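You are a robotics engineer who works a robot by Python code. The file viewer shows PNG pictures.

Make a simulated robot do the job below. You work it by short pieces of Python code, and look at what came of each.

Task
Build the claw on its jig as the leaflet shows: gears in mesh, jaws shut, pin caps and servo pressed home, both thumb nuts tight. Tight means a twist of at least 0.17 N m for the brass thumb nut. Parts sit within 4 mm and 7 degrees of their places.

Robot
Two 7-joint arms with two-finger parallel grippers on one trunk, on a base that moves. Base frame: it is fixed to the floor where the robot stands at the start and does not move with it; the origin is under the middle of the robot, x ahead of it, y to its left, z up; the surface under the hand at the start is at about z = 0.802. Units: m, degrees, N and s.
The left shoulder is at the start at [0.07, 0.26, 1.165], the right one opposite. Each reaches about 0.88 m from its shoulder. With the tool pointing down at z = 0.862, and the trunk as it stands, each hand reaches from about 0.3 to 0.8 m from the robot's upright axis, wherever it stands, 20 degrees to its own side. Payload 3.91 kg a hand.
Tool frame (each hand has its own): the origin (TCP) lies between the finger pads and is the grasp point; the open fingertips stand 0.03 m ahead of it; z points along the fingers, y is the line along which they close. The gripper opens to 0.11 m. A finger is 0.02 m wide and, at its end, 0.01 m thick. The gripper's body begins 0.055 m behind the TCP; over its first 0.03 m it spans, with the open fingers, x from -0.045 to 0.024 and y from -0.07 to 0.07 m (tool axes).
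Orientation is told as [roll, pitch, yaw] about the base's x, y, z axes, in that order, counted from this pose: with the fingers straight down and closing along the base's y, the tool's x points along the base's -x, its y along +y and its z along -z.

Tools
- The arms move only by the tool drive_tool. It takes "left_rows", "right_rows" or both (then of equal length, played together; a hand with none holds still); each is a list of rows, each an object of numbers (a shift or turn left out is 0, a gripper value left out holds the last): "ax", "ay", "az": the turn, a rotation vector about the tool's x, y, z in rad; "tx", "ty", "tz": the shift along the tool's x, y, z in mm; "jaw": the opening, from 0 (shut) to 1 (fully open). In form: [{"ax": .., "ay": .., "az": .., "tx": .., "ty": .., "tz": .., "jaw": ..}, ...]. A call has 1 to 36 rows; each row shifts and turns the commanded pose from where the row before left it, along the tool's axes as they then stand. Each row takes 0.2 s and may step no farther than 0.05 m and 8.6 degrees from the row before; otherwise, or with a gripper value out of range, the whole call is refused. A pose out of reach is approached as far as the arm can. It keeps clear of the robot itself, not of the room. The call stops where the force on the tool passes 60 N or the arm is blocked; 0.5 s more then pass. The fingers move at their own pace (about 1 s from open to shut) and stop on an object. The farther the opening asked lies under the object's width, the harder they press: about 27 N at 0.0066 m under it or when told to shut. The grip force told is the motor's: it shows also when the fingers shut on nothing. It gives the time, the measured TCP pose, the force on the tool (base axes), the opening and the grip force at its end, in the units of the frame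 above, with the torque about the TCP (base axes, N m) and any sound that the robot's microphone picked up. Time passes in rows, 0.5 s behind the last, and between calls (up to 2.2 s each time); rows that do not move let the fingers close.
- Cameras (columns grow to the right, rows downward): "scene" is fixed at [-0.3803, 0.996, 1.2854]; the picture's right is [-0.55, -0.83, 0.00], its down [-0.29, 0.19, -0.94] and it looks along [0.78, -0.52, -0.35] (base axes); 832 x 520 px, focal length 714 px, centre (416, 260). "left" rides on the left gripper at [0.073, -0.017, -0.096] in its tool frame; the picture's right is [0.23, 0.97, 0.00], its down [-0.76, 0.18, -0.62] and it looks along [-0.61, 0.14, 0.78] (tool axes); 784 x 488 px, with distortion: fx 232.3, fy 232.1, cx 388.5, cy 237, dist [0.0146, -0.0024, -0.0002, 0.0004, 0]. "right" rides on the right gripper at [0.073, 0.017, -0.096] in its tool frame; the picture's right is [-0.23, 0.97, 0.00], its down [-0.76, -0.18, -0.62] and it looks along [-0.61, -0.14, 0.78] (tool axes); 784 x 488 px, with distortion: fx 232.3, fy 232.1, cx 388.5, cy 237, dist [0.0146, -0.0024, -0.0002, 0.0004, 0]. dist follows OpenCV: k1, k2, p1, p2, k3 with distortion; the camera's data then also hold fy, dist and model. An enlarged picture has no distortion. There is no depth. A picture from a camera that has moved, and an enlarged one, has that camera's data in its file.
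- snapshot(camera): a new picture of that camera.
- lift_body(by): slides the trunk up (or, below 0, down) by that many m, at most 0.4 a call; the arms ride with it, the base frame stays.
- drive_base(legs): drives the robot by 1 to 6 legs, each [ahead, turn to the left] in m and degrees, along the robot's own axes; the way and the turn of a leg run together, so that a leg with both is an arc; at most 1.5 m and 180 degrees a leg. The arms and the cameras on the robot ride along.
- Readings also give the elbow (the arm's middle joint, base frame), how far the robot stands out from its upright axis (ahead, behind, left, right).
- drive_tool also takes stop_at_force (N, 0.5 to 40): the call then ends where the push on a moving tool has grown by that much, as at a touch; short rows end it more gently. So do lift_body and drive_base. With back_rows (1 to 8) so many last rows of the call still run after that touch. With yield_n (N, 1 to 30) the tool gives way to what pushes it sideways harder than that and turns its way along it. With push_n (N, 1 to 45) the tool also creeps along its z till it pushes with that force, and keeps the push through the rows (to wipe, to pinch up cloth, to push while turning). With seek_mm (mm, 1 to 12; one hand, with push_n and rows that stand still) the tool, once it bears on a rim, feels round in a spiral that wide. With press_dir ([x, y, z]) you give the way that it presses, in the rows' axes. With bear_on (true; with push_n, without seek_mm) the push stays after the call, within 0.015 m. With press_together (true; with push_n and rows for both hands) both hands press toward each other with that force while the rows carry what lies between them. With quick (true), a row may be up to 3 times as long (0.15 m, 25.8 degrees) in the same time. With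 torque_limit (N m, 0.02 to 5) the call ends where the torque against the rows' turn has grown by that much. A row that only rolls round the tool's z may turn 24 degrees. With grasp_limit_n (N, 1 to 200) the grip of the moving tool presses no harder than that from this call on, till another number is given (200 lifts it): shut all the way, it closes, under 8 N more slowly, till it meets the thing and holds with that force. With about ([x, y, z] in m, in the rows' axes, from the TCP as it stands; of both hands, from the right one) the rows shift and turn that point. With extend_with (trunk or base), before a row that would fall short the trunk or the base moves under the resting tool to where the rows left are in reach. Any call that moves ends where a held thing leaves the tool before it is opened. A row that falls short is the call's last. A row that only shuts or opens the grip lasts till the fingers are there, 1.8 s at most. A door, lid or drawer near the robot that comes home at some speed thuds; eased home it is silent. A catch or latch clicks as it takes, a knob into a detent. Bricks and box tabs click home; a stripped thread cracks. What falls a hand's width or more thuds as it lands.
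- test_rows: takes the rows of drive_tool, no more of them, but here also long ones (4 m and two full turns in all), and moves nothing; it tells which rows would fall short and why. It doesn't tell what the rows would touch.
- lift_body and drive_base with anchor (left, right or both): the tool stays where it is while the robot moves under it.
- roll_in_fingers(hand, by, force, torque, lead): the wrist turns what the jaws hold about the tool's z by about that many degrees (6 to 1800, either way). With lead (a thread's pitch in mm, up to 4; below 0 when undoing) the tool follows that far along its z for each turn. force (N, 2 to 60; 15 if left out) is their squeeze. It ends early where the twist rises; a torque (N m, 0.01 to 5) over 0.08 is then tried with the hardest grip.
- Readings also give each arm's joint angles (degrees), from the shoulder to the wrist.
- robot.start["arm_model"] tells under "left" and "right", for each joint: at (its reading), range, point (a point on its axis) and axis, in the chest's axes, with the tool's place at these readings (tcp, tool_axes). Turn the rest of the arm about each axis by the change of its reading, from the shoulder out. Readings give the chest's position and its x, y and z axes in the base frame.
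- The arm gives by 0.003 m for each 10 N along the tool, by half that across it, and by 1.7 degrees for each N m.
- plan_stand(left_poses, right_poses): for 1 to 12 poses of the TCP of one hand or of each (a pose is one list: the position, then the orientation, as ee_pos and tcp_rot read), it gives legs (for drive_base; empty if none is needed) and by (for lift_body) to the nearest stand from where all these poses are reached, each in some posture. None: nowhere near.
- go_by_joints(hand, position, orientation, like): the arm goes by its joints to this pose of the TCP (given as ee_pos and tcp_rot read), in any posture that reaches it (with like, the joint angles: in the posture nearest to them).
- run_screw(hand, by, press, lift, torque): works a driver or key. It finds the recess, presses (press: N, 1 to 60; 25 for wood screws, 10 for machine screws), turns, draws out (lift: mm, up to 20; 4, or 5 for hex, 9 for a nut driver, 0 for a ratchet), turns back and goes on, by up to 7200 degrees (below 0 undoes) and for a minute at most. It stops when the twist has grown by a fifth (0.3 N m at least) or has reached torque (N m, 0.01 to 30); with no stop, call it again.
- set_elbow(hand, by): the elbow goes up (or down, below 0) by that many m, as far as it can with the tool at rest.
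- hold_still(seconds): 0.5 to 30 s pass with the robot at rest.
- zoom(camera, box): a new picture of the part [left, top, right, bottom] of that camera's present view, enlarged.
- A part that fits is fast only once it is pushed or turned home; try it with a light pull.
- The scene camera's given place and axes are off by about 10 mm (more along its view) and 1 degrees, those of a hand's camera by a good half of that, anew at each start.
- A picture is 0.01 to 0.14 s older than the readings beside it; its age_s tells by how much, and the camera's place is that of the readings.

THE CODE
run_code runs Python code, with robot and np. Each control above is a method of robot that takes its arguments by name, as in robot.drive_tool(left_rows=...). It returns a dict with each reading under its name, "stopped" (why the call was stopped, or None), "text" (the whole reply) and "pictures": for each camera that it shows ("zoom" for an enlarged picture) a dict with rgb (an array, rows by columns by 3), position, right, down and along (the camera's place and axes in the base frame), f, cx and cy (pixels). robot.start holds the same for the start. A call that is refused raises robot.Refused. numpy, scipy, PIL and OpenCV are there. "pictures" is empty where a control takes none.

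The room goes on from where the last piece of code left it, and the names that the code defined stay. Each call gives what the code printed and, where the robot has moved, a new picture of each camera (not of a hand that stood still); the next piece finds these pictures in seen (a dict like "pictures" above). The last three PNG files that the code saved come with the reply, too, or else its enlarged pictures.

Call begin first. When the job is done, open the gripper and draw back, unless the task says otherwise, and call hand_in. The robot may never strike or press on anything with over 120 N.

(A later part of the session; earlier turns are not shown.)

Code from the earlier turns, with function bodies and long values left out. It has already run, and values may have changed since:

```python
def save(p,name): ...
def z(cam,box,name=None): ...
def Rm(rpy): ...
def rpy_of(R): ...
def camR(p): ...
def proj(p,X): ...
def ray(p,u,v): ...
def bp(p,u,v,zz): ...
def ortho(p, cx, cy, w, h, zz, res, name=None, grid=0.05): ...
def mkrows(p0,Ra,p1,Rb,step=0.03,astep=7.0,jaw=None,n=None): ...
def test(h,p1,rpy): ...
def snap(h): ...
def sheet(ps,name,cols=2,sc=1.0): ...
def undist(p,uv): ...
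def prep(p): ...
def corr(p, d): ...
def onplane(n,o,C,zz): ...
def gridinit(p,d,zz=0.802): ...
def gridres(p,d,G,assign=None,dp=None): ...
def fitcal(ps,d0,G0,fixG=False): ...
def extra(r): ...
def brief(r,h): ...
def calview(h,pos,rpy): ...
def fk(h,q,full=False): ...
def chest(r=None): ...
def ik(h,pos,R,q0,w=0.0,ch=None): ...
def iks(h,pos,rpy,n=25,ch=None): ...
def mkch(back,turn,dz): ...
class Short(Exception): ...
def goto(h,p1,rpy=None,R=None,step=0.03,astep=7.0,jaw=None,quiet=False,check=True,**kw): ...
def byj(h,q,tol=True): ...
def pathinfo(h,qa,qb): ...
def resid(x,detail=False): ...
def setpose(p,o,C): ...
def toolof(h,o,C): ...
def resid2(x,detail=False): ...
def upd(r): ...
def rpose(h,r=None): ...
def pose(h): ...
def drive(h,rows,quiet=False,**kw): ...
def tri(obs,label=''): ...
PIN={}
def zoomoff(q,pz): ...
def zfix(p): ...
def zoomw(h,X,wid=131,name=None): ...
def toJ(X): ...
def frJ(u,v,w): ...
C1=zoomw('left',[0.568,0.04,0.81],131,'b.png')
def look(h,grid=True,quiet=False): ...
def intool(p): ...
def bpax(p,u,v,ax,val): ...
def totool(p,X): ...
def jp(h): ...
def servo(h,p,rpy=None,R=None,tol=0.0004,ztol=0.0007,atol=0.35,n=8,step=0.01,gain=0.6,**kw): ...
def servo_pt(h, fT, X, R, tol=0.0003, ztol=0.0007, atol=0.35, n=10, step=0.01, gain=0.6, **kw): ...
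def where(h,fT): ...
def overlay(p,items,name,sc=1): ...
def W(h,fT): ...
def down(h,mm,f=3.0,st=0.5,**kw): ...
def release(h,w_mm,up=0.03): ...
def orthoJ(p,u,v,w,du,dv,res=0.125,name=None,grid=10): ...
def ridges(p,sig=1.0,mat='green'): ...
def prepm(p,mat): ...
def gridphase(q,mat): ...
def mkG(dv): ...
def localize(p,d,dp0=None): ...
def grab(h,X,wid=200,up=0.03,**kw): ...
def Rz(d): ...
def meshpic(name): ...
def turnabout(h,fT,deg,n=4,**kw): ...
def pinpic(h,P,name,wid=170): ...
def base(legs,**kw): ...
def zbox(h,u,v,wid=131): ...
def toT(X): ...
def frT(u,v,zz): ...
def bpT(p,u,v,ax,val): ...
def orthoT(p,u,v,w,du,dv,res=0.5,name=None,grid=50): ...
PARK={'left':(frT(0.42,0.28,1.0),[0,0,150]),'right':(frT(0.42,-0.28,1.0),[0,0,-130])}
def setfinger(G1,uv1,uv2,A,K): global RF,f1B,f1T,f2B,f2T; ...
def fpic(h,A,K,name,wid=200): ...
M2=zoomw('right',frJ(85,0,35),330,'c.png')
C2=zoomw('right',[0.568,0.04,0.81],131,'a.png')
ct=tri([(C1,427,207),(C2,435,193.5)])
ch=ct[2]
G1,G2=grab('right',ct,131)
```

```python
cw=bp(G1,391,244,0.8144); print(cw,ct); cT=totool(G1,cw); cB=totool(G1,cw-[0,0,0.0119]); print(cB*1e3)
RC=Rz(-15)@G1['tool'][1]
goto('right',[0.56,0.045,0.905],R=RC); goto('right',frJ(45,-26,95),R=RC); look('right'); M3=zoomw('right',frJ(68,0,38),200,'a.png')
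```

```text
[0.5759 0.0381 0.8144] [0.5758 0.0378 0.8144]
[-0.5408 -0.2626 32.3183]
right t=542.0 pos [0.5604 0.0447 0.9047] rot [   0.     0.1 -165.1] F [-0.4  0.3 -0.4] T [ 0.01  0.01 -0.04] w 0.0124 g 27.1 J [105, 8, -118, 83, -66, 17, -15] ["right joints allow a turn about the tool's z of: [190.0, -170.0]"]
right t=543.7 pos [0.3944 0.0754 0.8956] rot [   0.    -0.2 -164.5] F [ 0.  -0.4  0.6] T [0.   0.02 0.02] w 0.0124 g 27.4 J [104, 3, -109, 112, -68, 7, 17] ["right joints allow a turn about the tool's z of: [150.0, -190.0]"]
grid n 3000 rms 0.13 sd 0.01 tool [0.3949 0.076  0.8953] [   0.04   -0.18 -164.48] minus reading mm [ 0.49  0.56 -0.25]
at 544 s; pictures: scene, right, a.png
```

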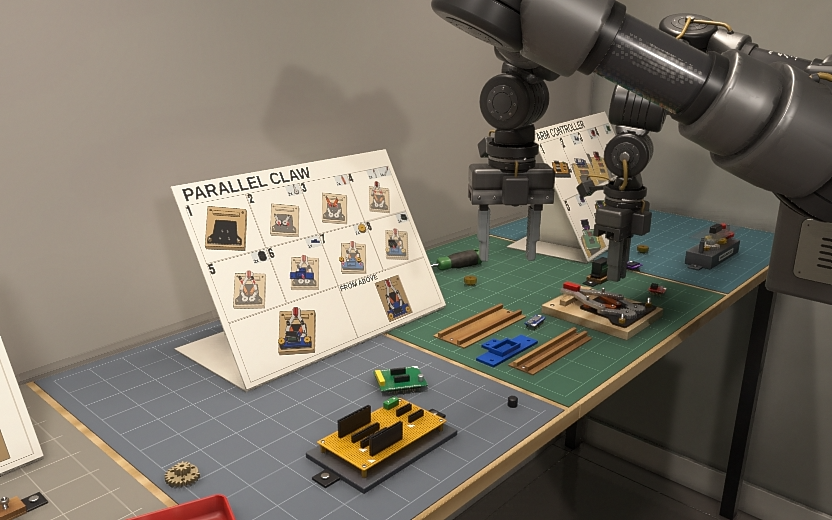

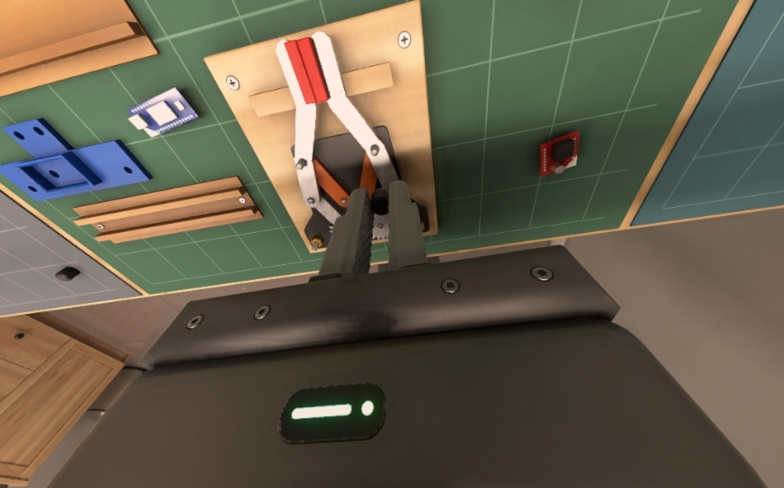

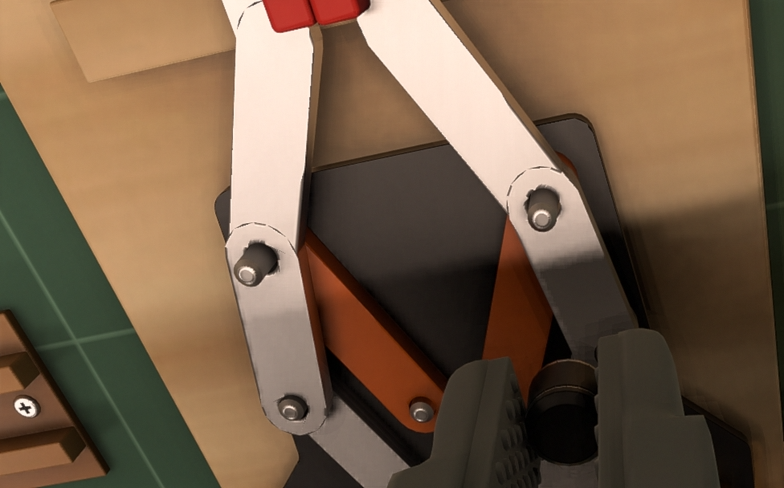

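```python
kR=bp(M3,541,219,0.8025+0.03987); kL=bp(M3,247,275,0.8025+0.03987); print(toJ(kR),toJ(kL))
K=toJ(kR)
servo_pt('right',cB,frJ(K[0],K[1],48),RC,tol=0.0007)
servo_pt('right',cB,frJ(K[0],K[1],41.0),RC,step=0.002,tol=0.00025,n=12)
z('scene',[540,255,680,342],'b.png')
down('right',3.0,f=3); print(where('right',cB))
down('right',7.0,f=3); print(where('right',cB)); z('scene',[540,255,680,342],'c.png'); zoomw('right',W('right',cT),131,'a.png');
```

```text
[ 67.9043 -26.2653  39.87  ] [68.3523 26.1543 39.87  ]
servo_pt 3 err mm(J) [-0.51  0.41 -0.05] deg [0.22 0.15 0.19] F [0.4, -1.1, -0.1]
servo_pt 6 err mm(J) [-0.01 -0.09  0.14] deg [-0.07 -0.24  0.22] F [-0.3, -0.5, 0.1]
right t=551.0 pos [0.4161 0.0816 0.8734] rot [   0.     0.3 -164.5] F [-0.6 -0.1 -0.4] T [-0.01  0.02  0.05] w 0.0124 g 27.3 J [102, 3, -111, 107, -68, 5, 12] ["right joints allow a turn about the tool's z of: [160.0, -190.0]"]
[ 68.45 -27.28  38.74]
right t=554.6 pos [0.4159 0.0809 0.8668] rot [   0.1    0.2 -164.5] F [-0.6 -0.3  1.5] T [-0.02  0.07 -0.01] w 0.0124 g 26.6 J [101, 3, -111, 106, -67, 5, 12] ["right joints allow a turn about the tool's z of: [160.0, -190.0]", 'heard: snap', "stopped in row 15 (right hand): the force on the tool changed by as much as was asked; the commanded pose now lies on the row's line, as far along as the tool got"]
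[ 68.59 -26.48  32.39]
at 555 s; pictures: scene, right, b.png, c.png, a.png
```

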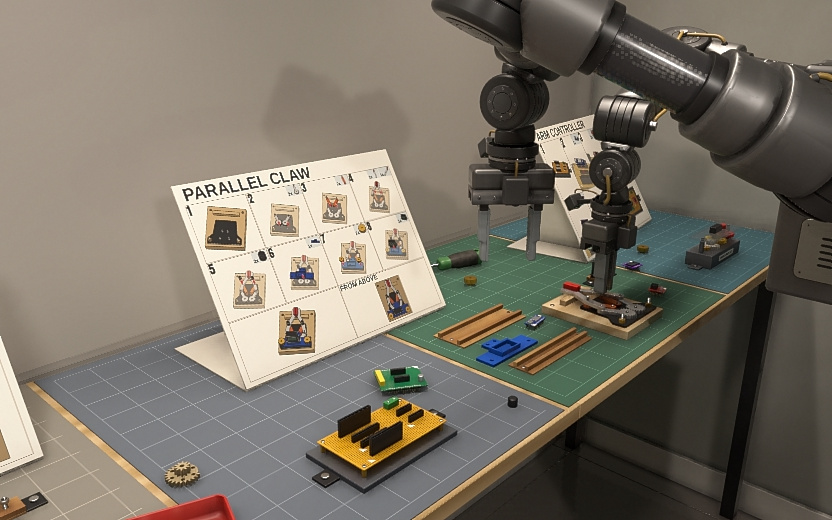

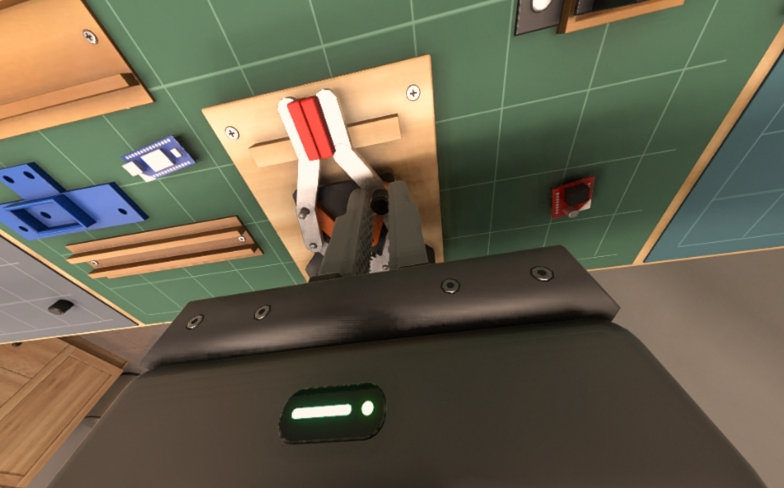

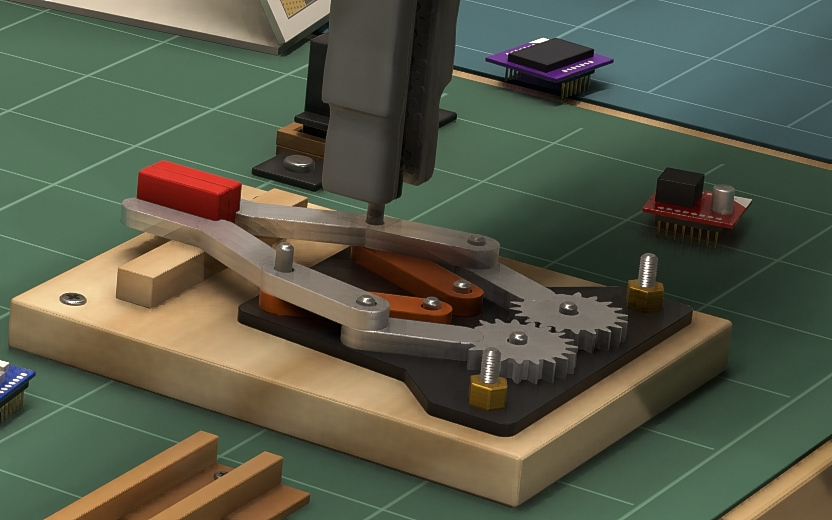

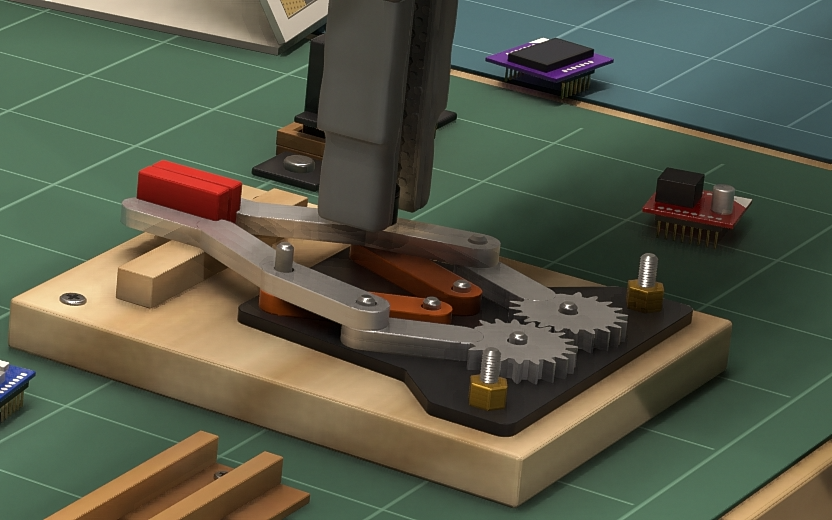

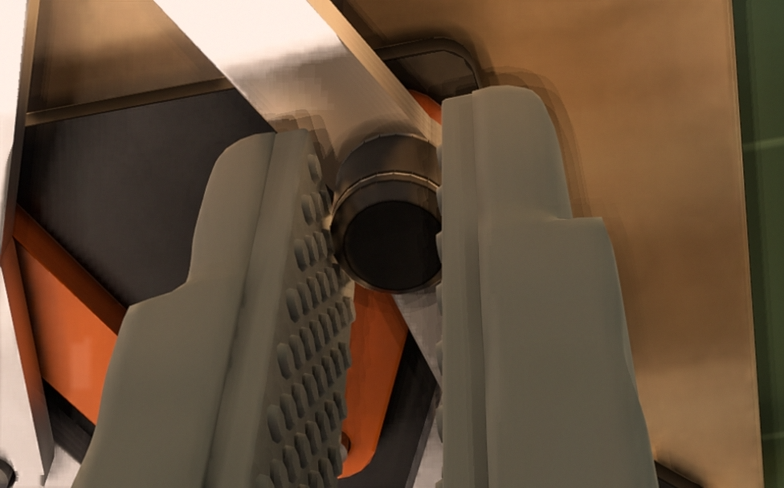

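```python
down('right',6.0,f=12); print(where('right',cB))
release('right',22,0.04); zoomw('right',frJ(68,-26,40),200,'b.png')
goto('right',frT(0.43,-0.12,0.96),[0,0,-150]); goto('right',*PARK['right'])
goto('left',frT(0.37,0.36,0.91),[0,0,194],jaw=0.22); goto('left',frT(0.325,0.385,0.875),[0,0,194]); look('left'); C3=zoomw('left',frT(0.345,0.385,0.81),160,'a.png')
```

```text
right t=557.2 pos [0.4158 0.081  0.8668] rot [   0.1    0.3 -164.5] F [1.4 0.1 1.6] T [ 0.02  0.01 -0.03] w 0.0124 g 26.8 J [101, 3, -111, 106, -67, 5, 12] ["right joints allow a turn about the tool's z of: [160.0, -190.0]", "stopped in row 10 (right hand): the force on the tool changed by as much as was asked; the commanded pose now lies on the row's line, as far along as the tool got"]
[ 68.5  -26.35  32.39]
right t=560.6 pos [0.4163 0.0816 0.906 ] rot [   0.     0.3 -164.5] F [-0.8  0.9  1.2] T [0.01 0.02 0.03] w 0.0216 g 0.1 J [105, 4, -108, 108, -70, 9, 13] ["right joints allow a turn about the tool's z of: [160.0, -190.0]"]
right t=561.8 pos [ 0.4455 -0.0128  0.9592] rot [   0.1   -0.4 -150. ] F [ 0.6  0.2 -0.4] T [ 0.03 -0.02  0.01] w 0.0216 g 0.2 J [112, 19, -108, 118, -70, 14, -7] ["right joints allow a turn about the tool's z of: [180.0, -170.0]"]
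right t=563.5 pos [ 0.4762 -0.1684  0.9977] rot [  -0.3    0.4 -130.2] F [-0.2 -0.3 -0.3] T [0.   0.03 0.  ] w 0.0216 g 0.0 J [124, 43, -117, 126, -73, 18, -45] ["right joints allow a turn about the tool's z of: [210.0, -120.0]"]
left t=565.4 pos [0.2695 0.4402 0.9092] rot [   0.     0.  -165.8] F [ 0.3  0.1 -0.2] T [-0.02 -0.02 -0.01] w 0.0241 g 0.1 J [116, 54, -124, 131, -71, 3, -18] ["left joints allow a turn about the tool's z of: [150.0, -190.0]"]
left t=566.6 pos [0.223  0.4532 0.8743] rot [   0.1    0.  -166. ] F [ 0.2 -0.6 -0.4] T [-0.01 -0.01 -0.03] w 0.0241 g 0.0 J [112, 61, -126, 137, -71, -5, -20] ["left joints allow a turn about the tool's z of: [150.0, -190.0]"]
grid n 2209 rms 0.07 sd 0.02 tool [0.2228 0.4527 0.8749] [   0.11   -0.01 -165.98] minus reading mm [-0.25 -0.53  0.61]
at 567 s; pictures: scene, right, left, b.png, a.png
```

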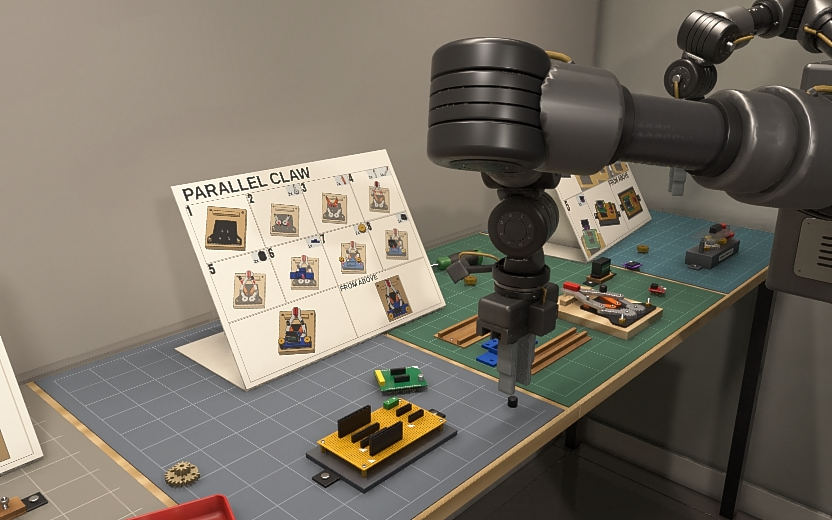

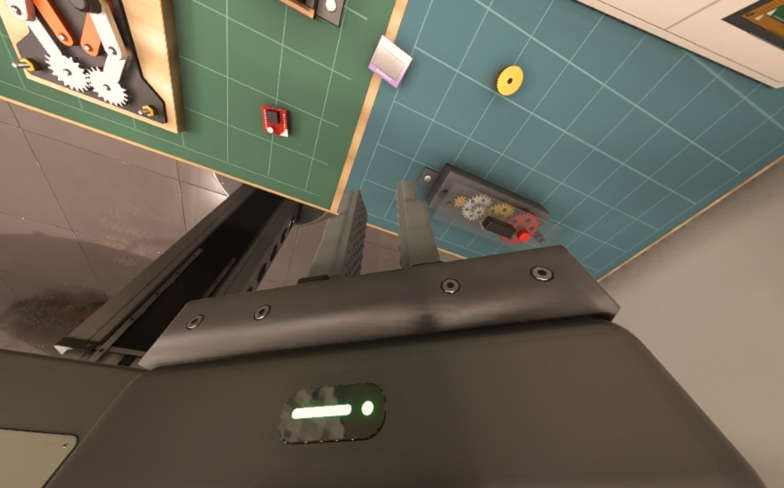

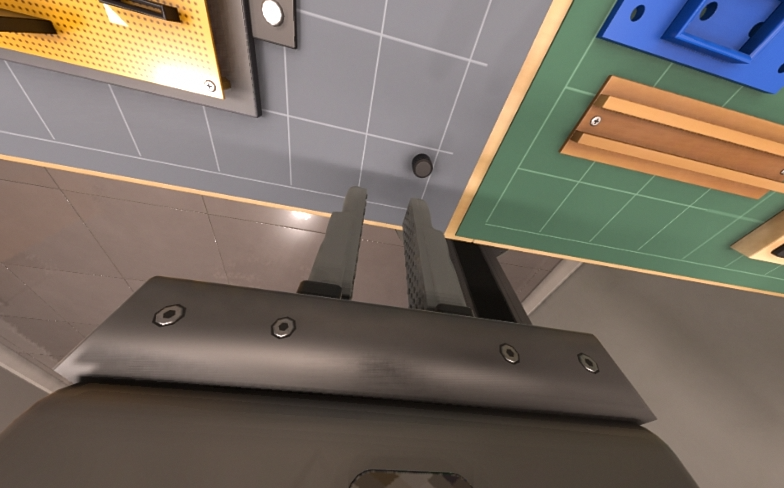

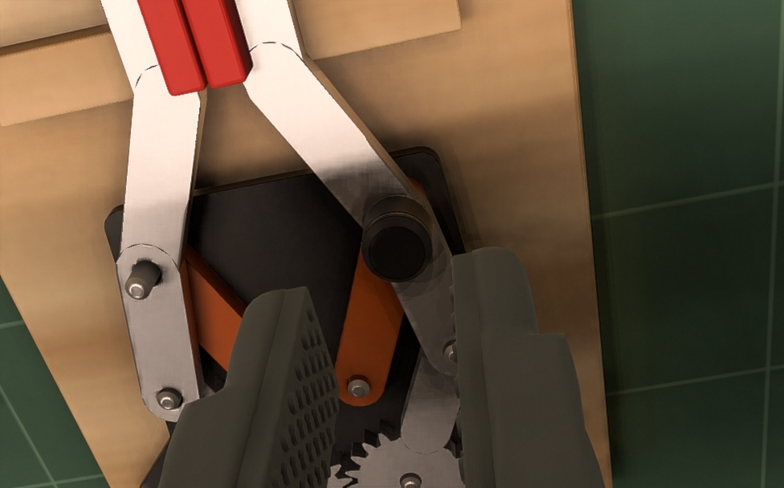

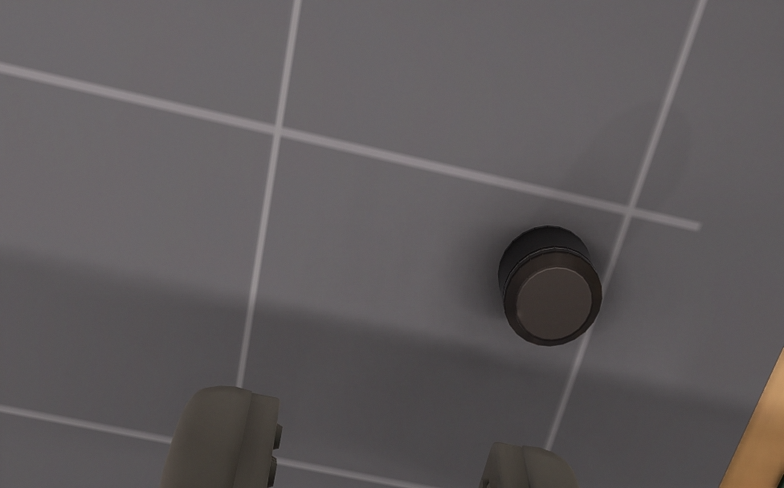

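```python
ct=bp(C3,554,303,0.8144); print(toT(ct))
servo('left',[ct[0],ct[1],0.855],[0,0,194],tol=0.001)
servo('left',[ct[0],ct[1],0.8352],[0,0,194],step=0.004,tol=0.0006)
G1,G2=grab('left',ct,131)
```

```text
[0.3433 0.3623 0.8144]
servo 3 err mm [ 0.32 -0.1   0.56] deg [-0.11 -0.04  0.03] F [1.1, 0.0, -0.2] w 0.0241
servo 2 err mm [-0.28 -0.43 -0.04] deg [-0.09 -0.04  0.05] F [0.8, -1.4, 0.5] w 0.0241
left t=572.3 pos [0.2442 0.4358 0.8341] rot [  -0.2    0.4 -166.5] F [-0.2  0.4  0.4] T [ 0.   -0.01 -0.04] w 0.0127 g 27.1 J [101, 56, -124, 132, -67, -12, -20] ["left joints allow a turn about the tool's z of: [150.0, -190.0]"]
grid n 1917 rms 0.09 sd 0.01 tool [0.2438 0.435  0.8348] [  -0.23    0.37 -166.44] minus reading mm [-0.36 -0.84  0.69]
left t=574.1 pos [0.2451 0.4336 0.8652] rot [  -0.3    0.4 -166.5] F [ 0.2 -0.5 -0.2] T [ 0.01 -0.01  0.01] w 0.0127 g 27.0 J [105, 56, -122, 134, -71, -8, -17] ["left joints allow a turn about the tool's z of: [150.0, -180.0]"]
grid n 1843 rms 0.08 sd 0.02 tool [0.2434 0.4335 0.8656] [  -0.25    0.36 -166.47] minus reading mm [-1.7  -0.13  0.44]
at 574 s; pictures: scene, left, a.png, b.png
```

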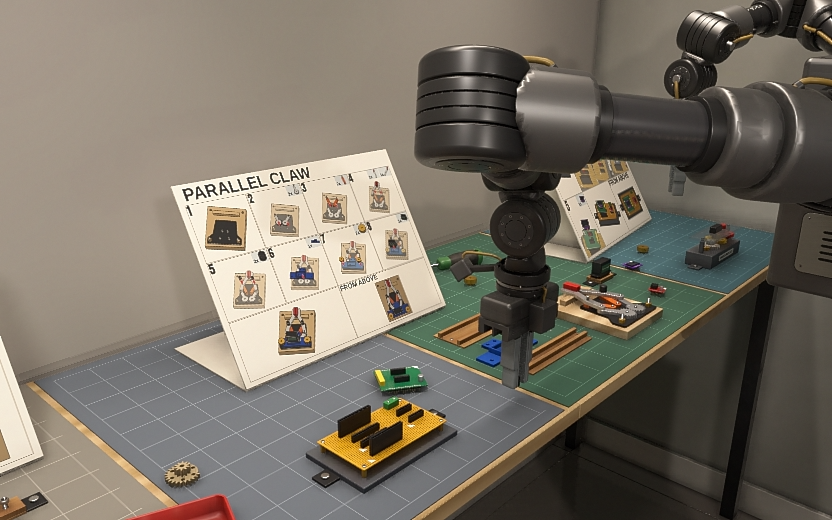

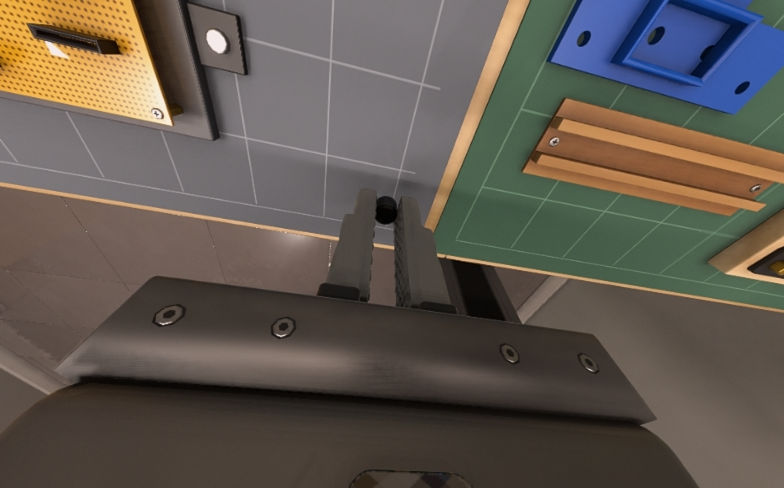

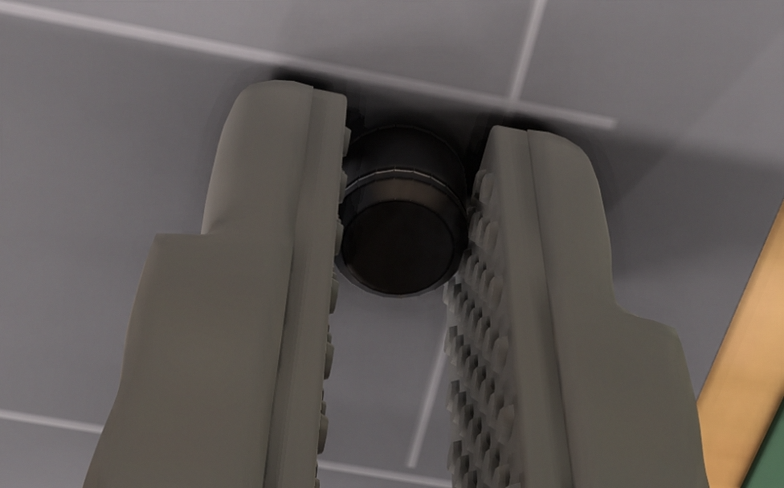

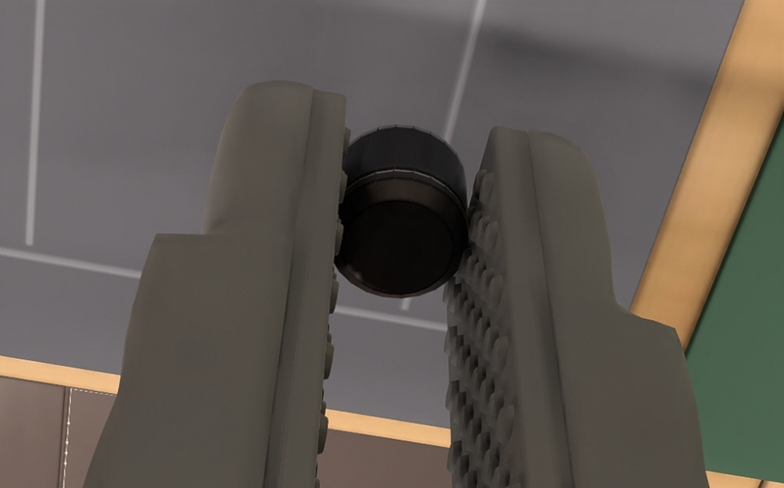

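```python
cw=bp(G1,398.5,246.5,0.8144); print(cw,ct); cT=totool(G1,cw); cB=totool(G1,cw-[0,0,0.0119]); print(cB*1e3)
RC=G1['tool'][1]
goto('left',frT(0.37,0.33,0.91),R=RC); goto('left',frJ(45,26,95),R=RC); look('left'); M3=zoomw('left',frJ(68,10,38),200,'a.png')
```

```text
[0.244  0.4351 0.8144] [0.244  0.4354 0.8144]
[ 0.0113  0.0139 32.292 ]
left t=575.2 pos [0.2769 0.4121 0.9096] rot [  -0.3    0.3 -166.4] F [-0.2 -0.5 -0.1] T [ 0.   -0.03  0.03] w 0.0127 g 27.1 J [110, 51, -118, 133, -73, 1, -12] ["left joints allow a turn about the tool's z of: [160.0, -180.0]"]
left t=577.9 pos [0.3833 0.1248 0.8941] rot [  -0.3    0.3 -166.5] F [ 0.4  0.5 -0.3] T [0.   0.04 0.01] w 0.0127 g 27.6 J [103, 1, -108, 110, -69, 6, 16] ["left joints allow a turn about the tool's z of: [190.0, -150.0]"]
grid n 3375 rms 0.17 sd 0.01 tool [0.3838 0.1244 0.8962] [  -0.33    0.33 -166.44] minus reading mm [ 0.49 -0.44  2.12]
at 578 s; pictures: scene, left, a.png
```

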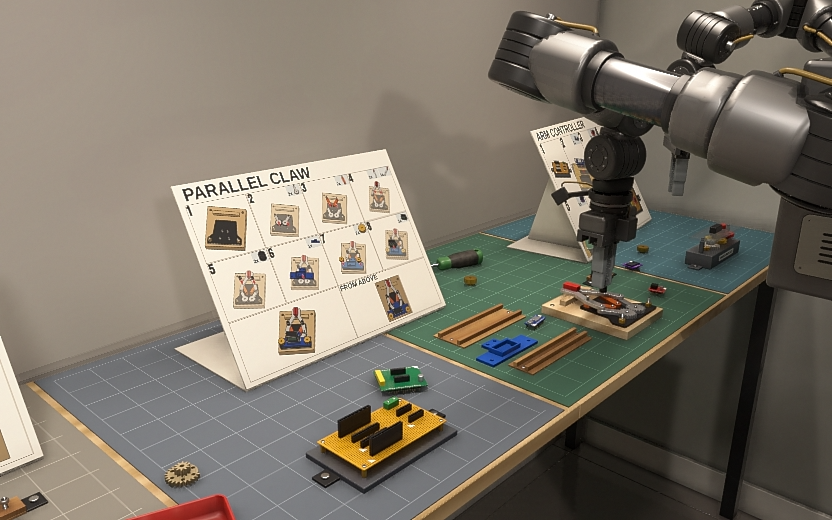

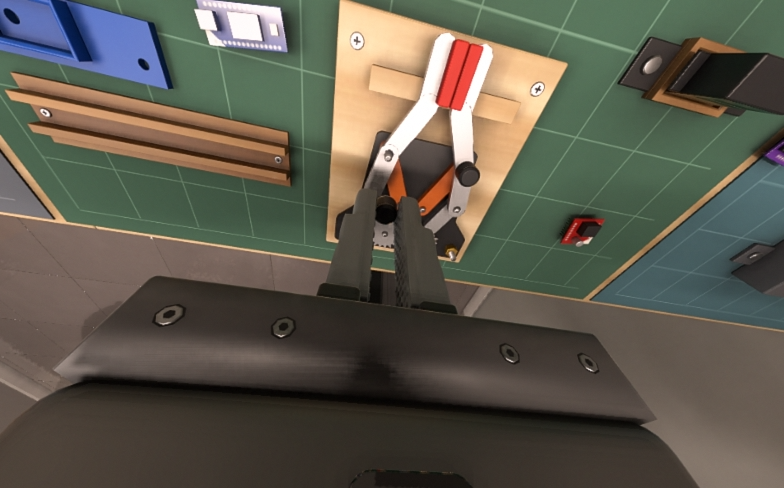

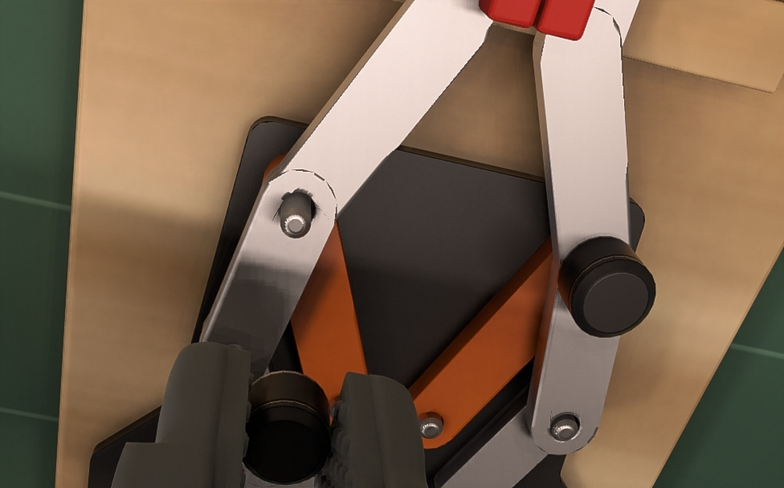

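```python
kL=bp(M3,294,225,0.8025+0.03987); K=toJ(kL); print(K)
servo_pt('left',cB,frJ(K[0],K[1],48),RC,tol=0.0007)
servo_pt('left',cB,frJ(K[0],K[1],41.0),RC,step=0.002,tol=0.00025,n=12)
down('left',3.0,f=3); print(where('left',cB))
down('left',7.0,f=3); print(where('left',cB)); z('scene',[540,255,680,342],'c.png'); zoomw('left',W('left',cT),131,'a.png');
```

```text
[68.3704 26.4715 39.87  ]
servo_pt 3 err mm(J) [ 0.41 -0.02 -0.15] deg [ 0.02 -0.02  0.02] F [0.0, 0.3, 0.4]
servo_pt 9 err mm(J) [-0.21  0.03  0.48] deg [ 0.02 -0.04  0.02] F [0.3, -0.3, 0.3]
left t=586.2 pos [0.4034 0.1332 0.8736] rot [  -0.2    0.3 -166.5] F [ 0.  -0.5 -0.3] T [-0.03 -0.02 -0.02] w 0.0127 g 27.0 J [101, 1, -111, 105, -67, 6, 11] ["left joints allow a turn about the tool's z of: [190.0, -160.0]"]
[68.67 25.97 38.95]
left t=589.7 pos [0.4025 0.1333 0.8661] rot [  -0.4    0.4 -166.5] F [0.4 0.6 2.1] T [0.02 0.04 0.03] w 0.0127 g 27.1 J [101, 1, -112, 105, -67, 5, 11] ["left joints allow a turn about the tool's z of: [190.0, -160.0]", 'heard: snap', "stopped in row 15 (left hand): the force on the tool changed by as much as was asked; the commanded pose now lies on the row's line, as far along as the tool got"]
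[68.32 26.4  32.49]
at 590 s; pictures: scene, left, c.png, a.png
```

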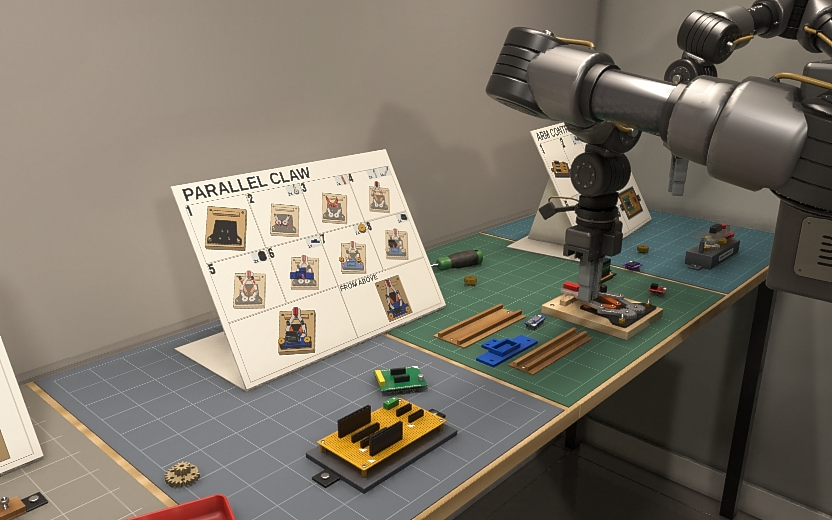

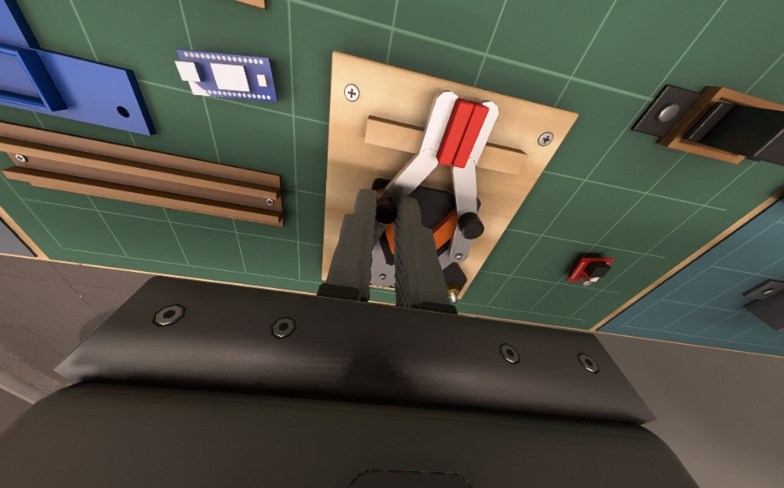

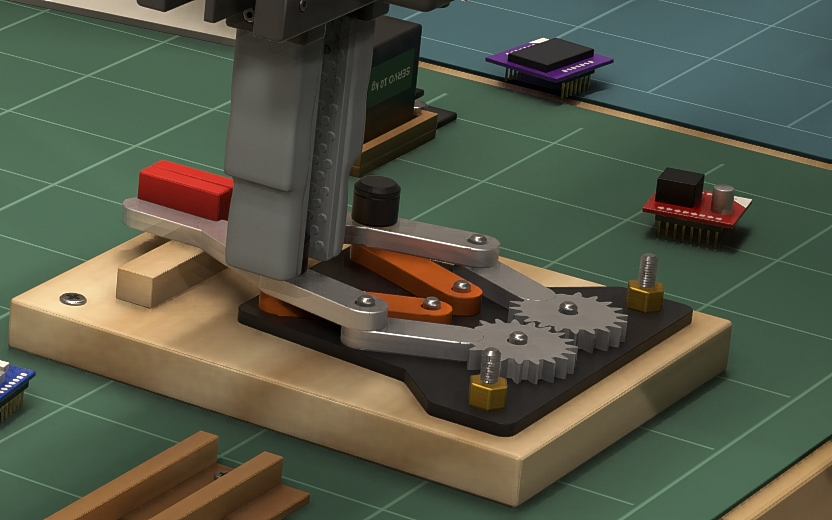

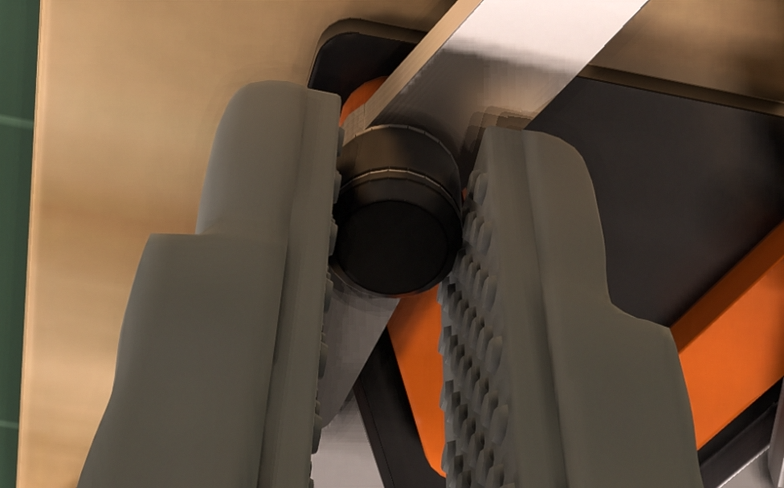

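```python
down('left',6.0,f=12); print(where('left',cB))
release('left',22,0.04); z('scene',[540,255,680,342],'c.png')
goto('left',frT(0.44,0.14,0.92),[0,0,194],jaw=0.55); goto('left',frT(0.43,0.24,0.885),[0,0,194]); look('left'); K0=zoomw('left',frT(0.45,0.235,0.81),300,'a.png')
```

```text
left t=592.4 pos [0.4028 0.133  0.8661] rot [  -0.4    0.4 -166.5] F [-0.8  0.7  1.3] T [ 0.01  0.02 -0.05] w 0.0127 g 26.6 J [101, 1, -111, 105, -67, 5, 11] ["left joints allow a turn about the tool's z of: [190.0, -160.0]", "stopped in row 11 (left hand): the force on the tool changed by as much as was asked; the commanded pose now lies on the row's line, as far along as the tool got"]
[68.54 26.03 32.5 ]
left t=595.7 pos [0.4028 0.1326 0.905 ] rot [  -0.1    0.4 -165.9] F [0.7 0.8 0. ] T [ 0.02 -0.01  0.01] w 0.0217 g 0.0 J [105, 2, -108, 106, -69, 9, 12] ["left joints allow a turn about the tool's z of: [190.0, -160.0]"]
left t=597.1 pos [0.3902 0.2429 0.9185] rot [   0.2    0.  -166.1] F [-0.2  0.   0.3] T [0.01 0.04 0.01] w 0.0608 g 0.1 J [107, 19, -111, 115, -69, 8, 4] ["left joints allow a turn about the tool's z of: [180.0, -170.0]"]
left t=598.4 pos [0.359  0.3414 0.887 ] rot [   0.2    0.  -166.1] F [ 0.7 -0.5 -0.9] T [ 0.01  0.   -0.03] w 0.0608 g 0.0 J [105, 33, -117, 119, -68, 2, -8] ["left joints allow a turn about the tool's z of: [160.0, -180.0]"]
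grid n 2747 rms 0.15 sd 0.01 tool [0.3589 0.3404 0.8868] [   0.1    -0.03 -166.09] minus reading mm [-0.08 -1.03 -0.23]
at 598 s; pictures: scene, left, c.png, a.png
```

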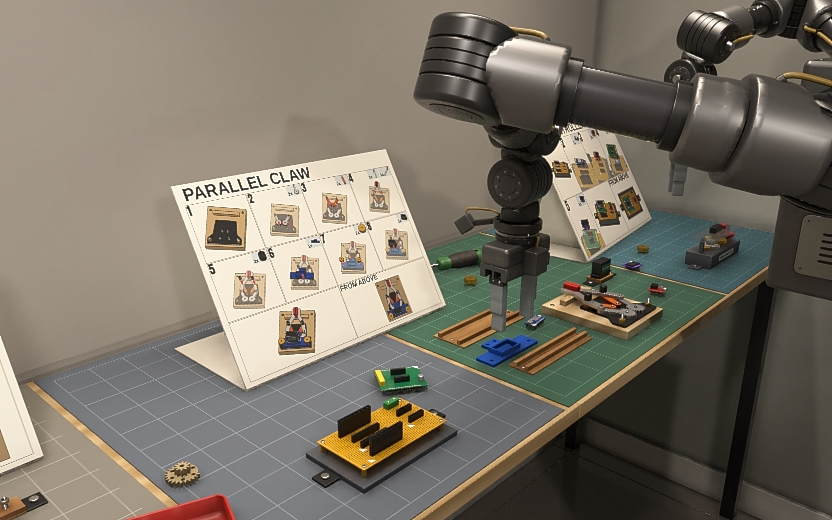

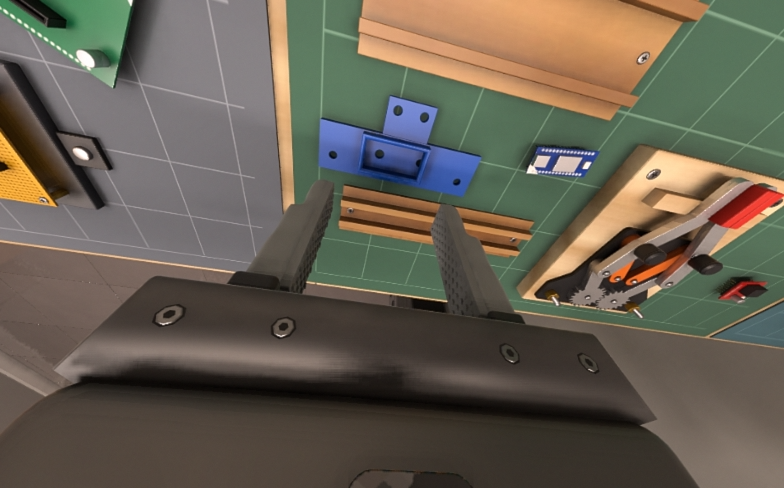

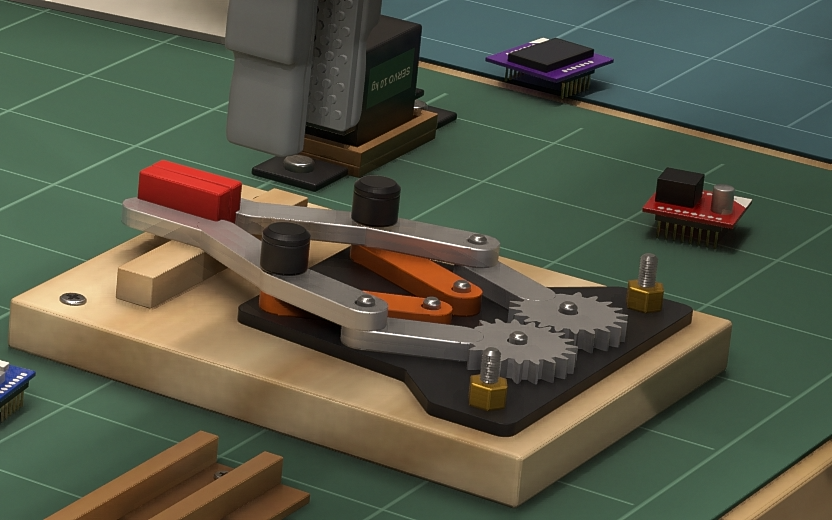

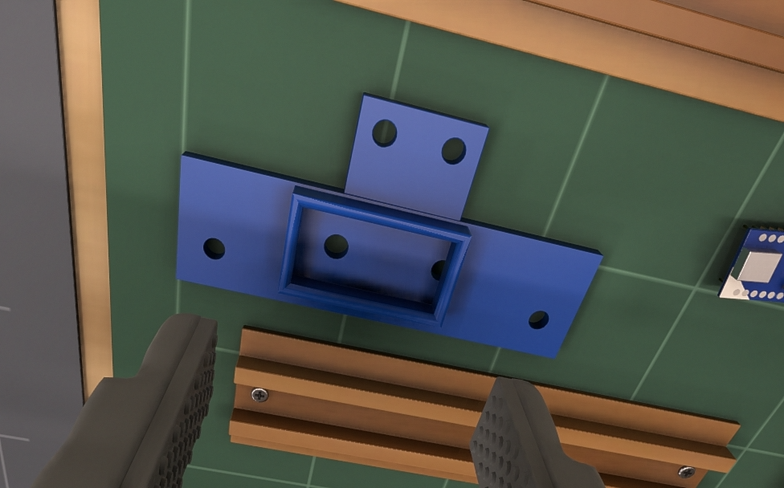

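```python
CM=np.array([[-8,48],[-8,-48],[30,9],[30,-9],[0,15.2]],float)
def fitrigid(model,pts):
    a=model-model.mean(0); b=pts-pts.mean(0); th=np.arctan2(np.sum(a[:,0]*b[:,1]-a[:,1]*b[:,0]),np.sum(a*b)); R=np.array([[np.cos(th),-np.sin(th)],[np.sin(th),np.cos(th)]])
    t=pts.mean(0)-R@model.mean(0); print('resid mm',np.round(((model@R.T+t)-pts)*1e3,2).tolist()); return t,np.degrees(th)
pts=np.array([bp(K0,*uv,0.8076)[:2] for uv in ((214,248.5),(539,320),(384.5,133),(453.5,150.5),(336,246))])
t,th=fitrigid(CM/1e3,pts); print(t,th)
g=t+(Rz(th)@[-0.002,0.0052,0])[:2]
servo('left',[*g,0.86],[0,0,th+180],tol=0.001)
servo('left',[*g,0.8388],[0,0,th+180],tol=0.0008,step=0.004)
G1,G2=grab('left',[*(t+(Rz(th)@[0.008,0,0])[:2]),0.808],260)
```

```text
resid mm [[0.0, 0.03], [0.03, 0.08], [0.03, 0.03], [0.03, -0.09], [-0.08, -0.05]]
[0.3739 0.3367] 13.675815780927865
servo 2 err mm [ 0.18 -0.18 -0.24] deg [-0.03  0.03 -0.26] F [-0.1, 0.7, 0.0] w 0.0608
servo 2 err mm [-0.45 -0.49 -0.08] deg [-0.04  0.07  0.24] F [0.0, 0.4, 0.4] w 0.0608
left t=602.9 pos [0.3709 0.3407 0.8392] rot [   0.1   -0.1 -166.1] F [ 0.4 -0.1  3.1] T [-0.13  0.02  0.02] w 0.0464 g 26.1 J [99, 32, -118, 114, -66, -2, -12] ["left joints allow a turn about the tool's z of: [160.0, -180.0]"]
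grid n 1701 rms 0.16 sd 0.01 tool [0.371  0.3411 0.8396] [   0.08    0.01 -166.07] minus reading mm [0.15 0.4  0.45]
left t=604.6 pos [0.369  0.3432 0.8693] rot [  -0.1   -0.1 -166. ] F [ 0.4 -0.5  0.3] T [ 0.01 -0.01 -0.01] w 0.0464 g 26.9 J [102, 32, -116, 116, -68, 1, -10] ["left joints allow a turn about the tool's z of: [160.0, -180.0]"]
grid n 2547 rms 0.16 sd 0.01 tool [0.3693 0.3419 0.8696] [  -0.06    0.05 -166.04] minus reading mm [ 0.28 -1.32  0.27]
at 605 s; pictures: scene, left, a.png, b.png
```

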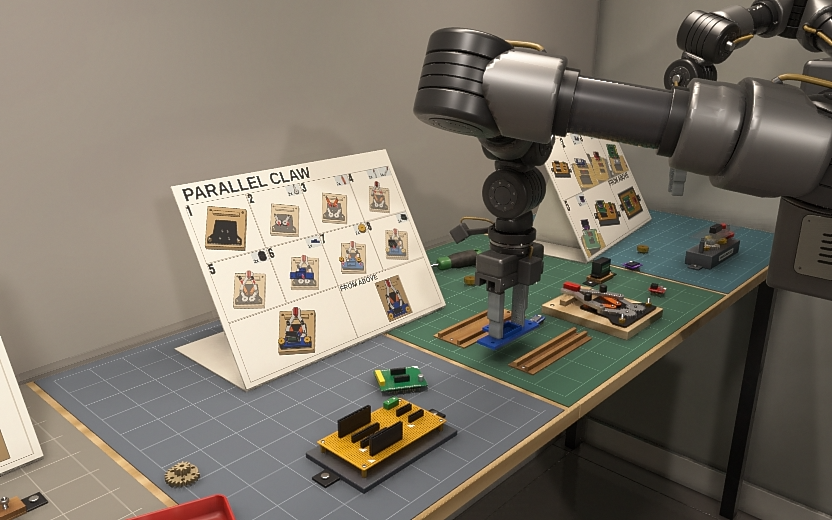

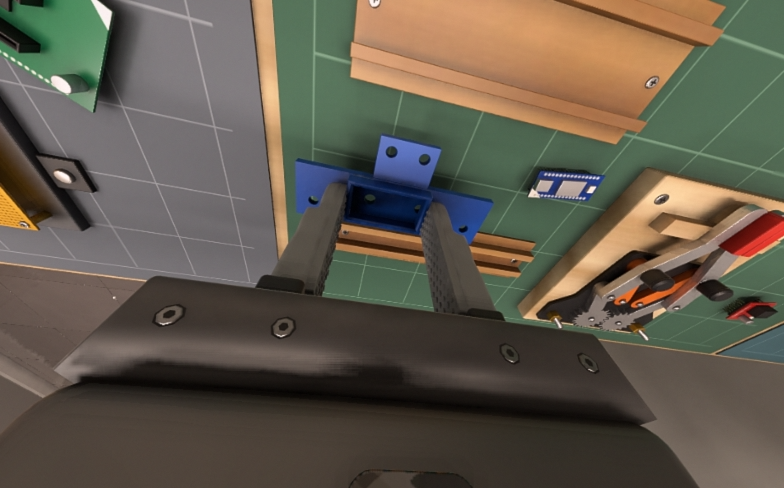

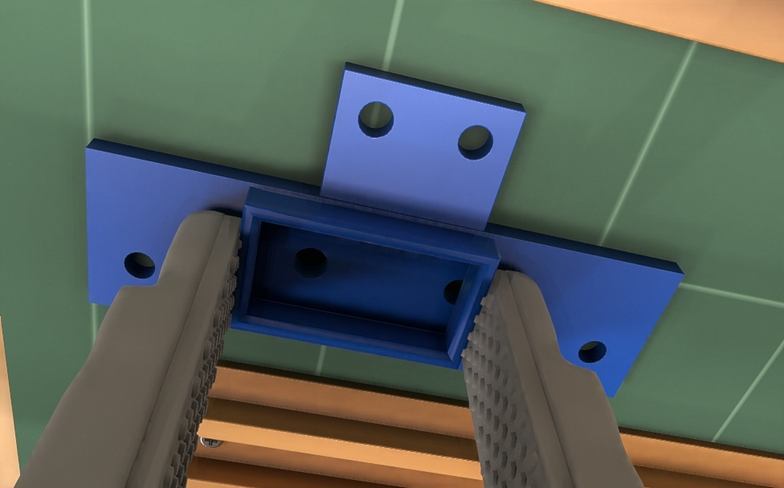

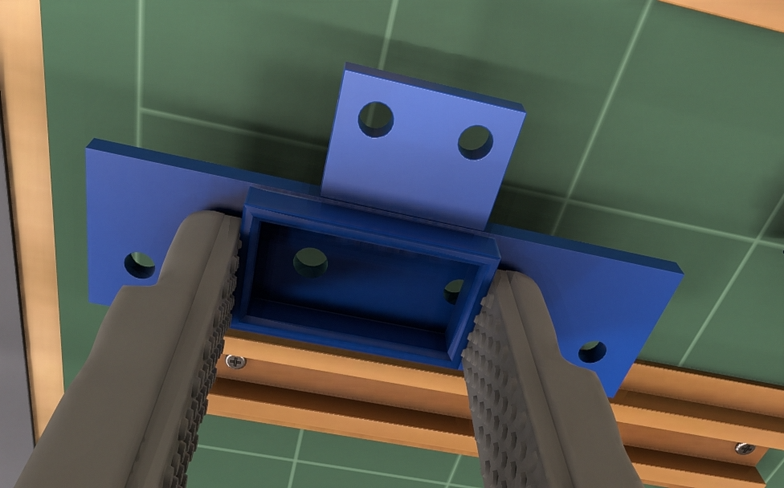

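```python
pts=np.array([bp(G1,*uv,0.8076)[:2] for uv in ((139.5,265),(592.5,351.5),(375.5,119),(475.5,142),(310.5,262.5))])
t,th=fitrigid(CM/1e3,pts); print(t,th)
def cpt(u,v,w): return totool(G1,np.r_[t,0.8025]+Rz(th)@np.array([u,v,w])/1e3)
cS=cpt(-8,0,0); sLT=cpt(-8,48,0); sRT=cpt(-8,-48,0); HT=[cpt(u,v,5.1) for u,v in CM]
RV=Rz(14.27-th)@G1['tool'][1]
goto('left',frT(0.44,0.22,0.915),R=RV); goto('left',frJ(-2,5,100),R=RV); look('left')
servo_pt('left',cS,frJ(-8,0.05,46),RV,tol=0.0007)
servo_pt('left',cS,frJ(-8,0.05,36.8),RV,step=0.002,tol=0.00025,atol=0.25,n=14)
print(where('left',sLT),where('left',sRT))
def cpic(name):
    pz=zoomw('left',frJ(6,0,36),260); overlay(pz,[(W('left',f),3,(255,0,0)) for f in HT]+[(PIN[k],1.5,(0,255,0)) for k in PIN],name)
cpic('a.png'); z('scene',[560,265,700,352],'c.png');
```

```text
resid mm [[-0.05, 0.03], [-0.02, -0.05], [0.05, -0.03], [0.04, 0.02], [-0.02, 0.03]]
[0.3742 0.3366] 13.696285689397664
left t=605.5 pos [0.3752 0.322  0.9157] rot [   0.     0.1 -165.6] F [-0.3 -0.8 -0.6] T [-0.02  0.02  0.01] w 0.0464 g 27.0 J [108, 30, -114, 118, -70, 7, -5] ["left joints allow a turn about the tool's z of: [170.0, -170.0]"]
left t=607.7 pos [0.3389 0.0943 0.9006] rot [   0.1   -0.1 -165.6] F [-0.5  0.1  0.2] T [-0.01  0.02 -0.01] w 0.0464 g 26.7 J [103, -2, -105, 117, -70, 5, 28] ["left joints allow a turn about the tool's z of: [200.0, -140.0]"]
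grid n 3023 rms 0.09 sd 0.02 tool [0.3396 0.0939 0.9016] [   0.15   -0.14 -165.56] minus reading mm [ 0.72 -0.36  1.05]
servo_pt 1 err mm(J) [0.23 0.21 0.56] deg [-0.14  0.16 -0.11] F [-0.3, -0.4, -0.9]
servo_pt 2 err mm(J) [0.13 0.17 0.05] deg [-0.03  0.06 -0.07] F [-0.6, -0.7, -0.3]
[-7.81 48.22 36.84] [ -7.94 -47.78  36.86]
at 611 s; pictures: scene, left, a.png, c.png
```

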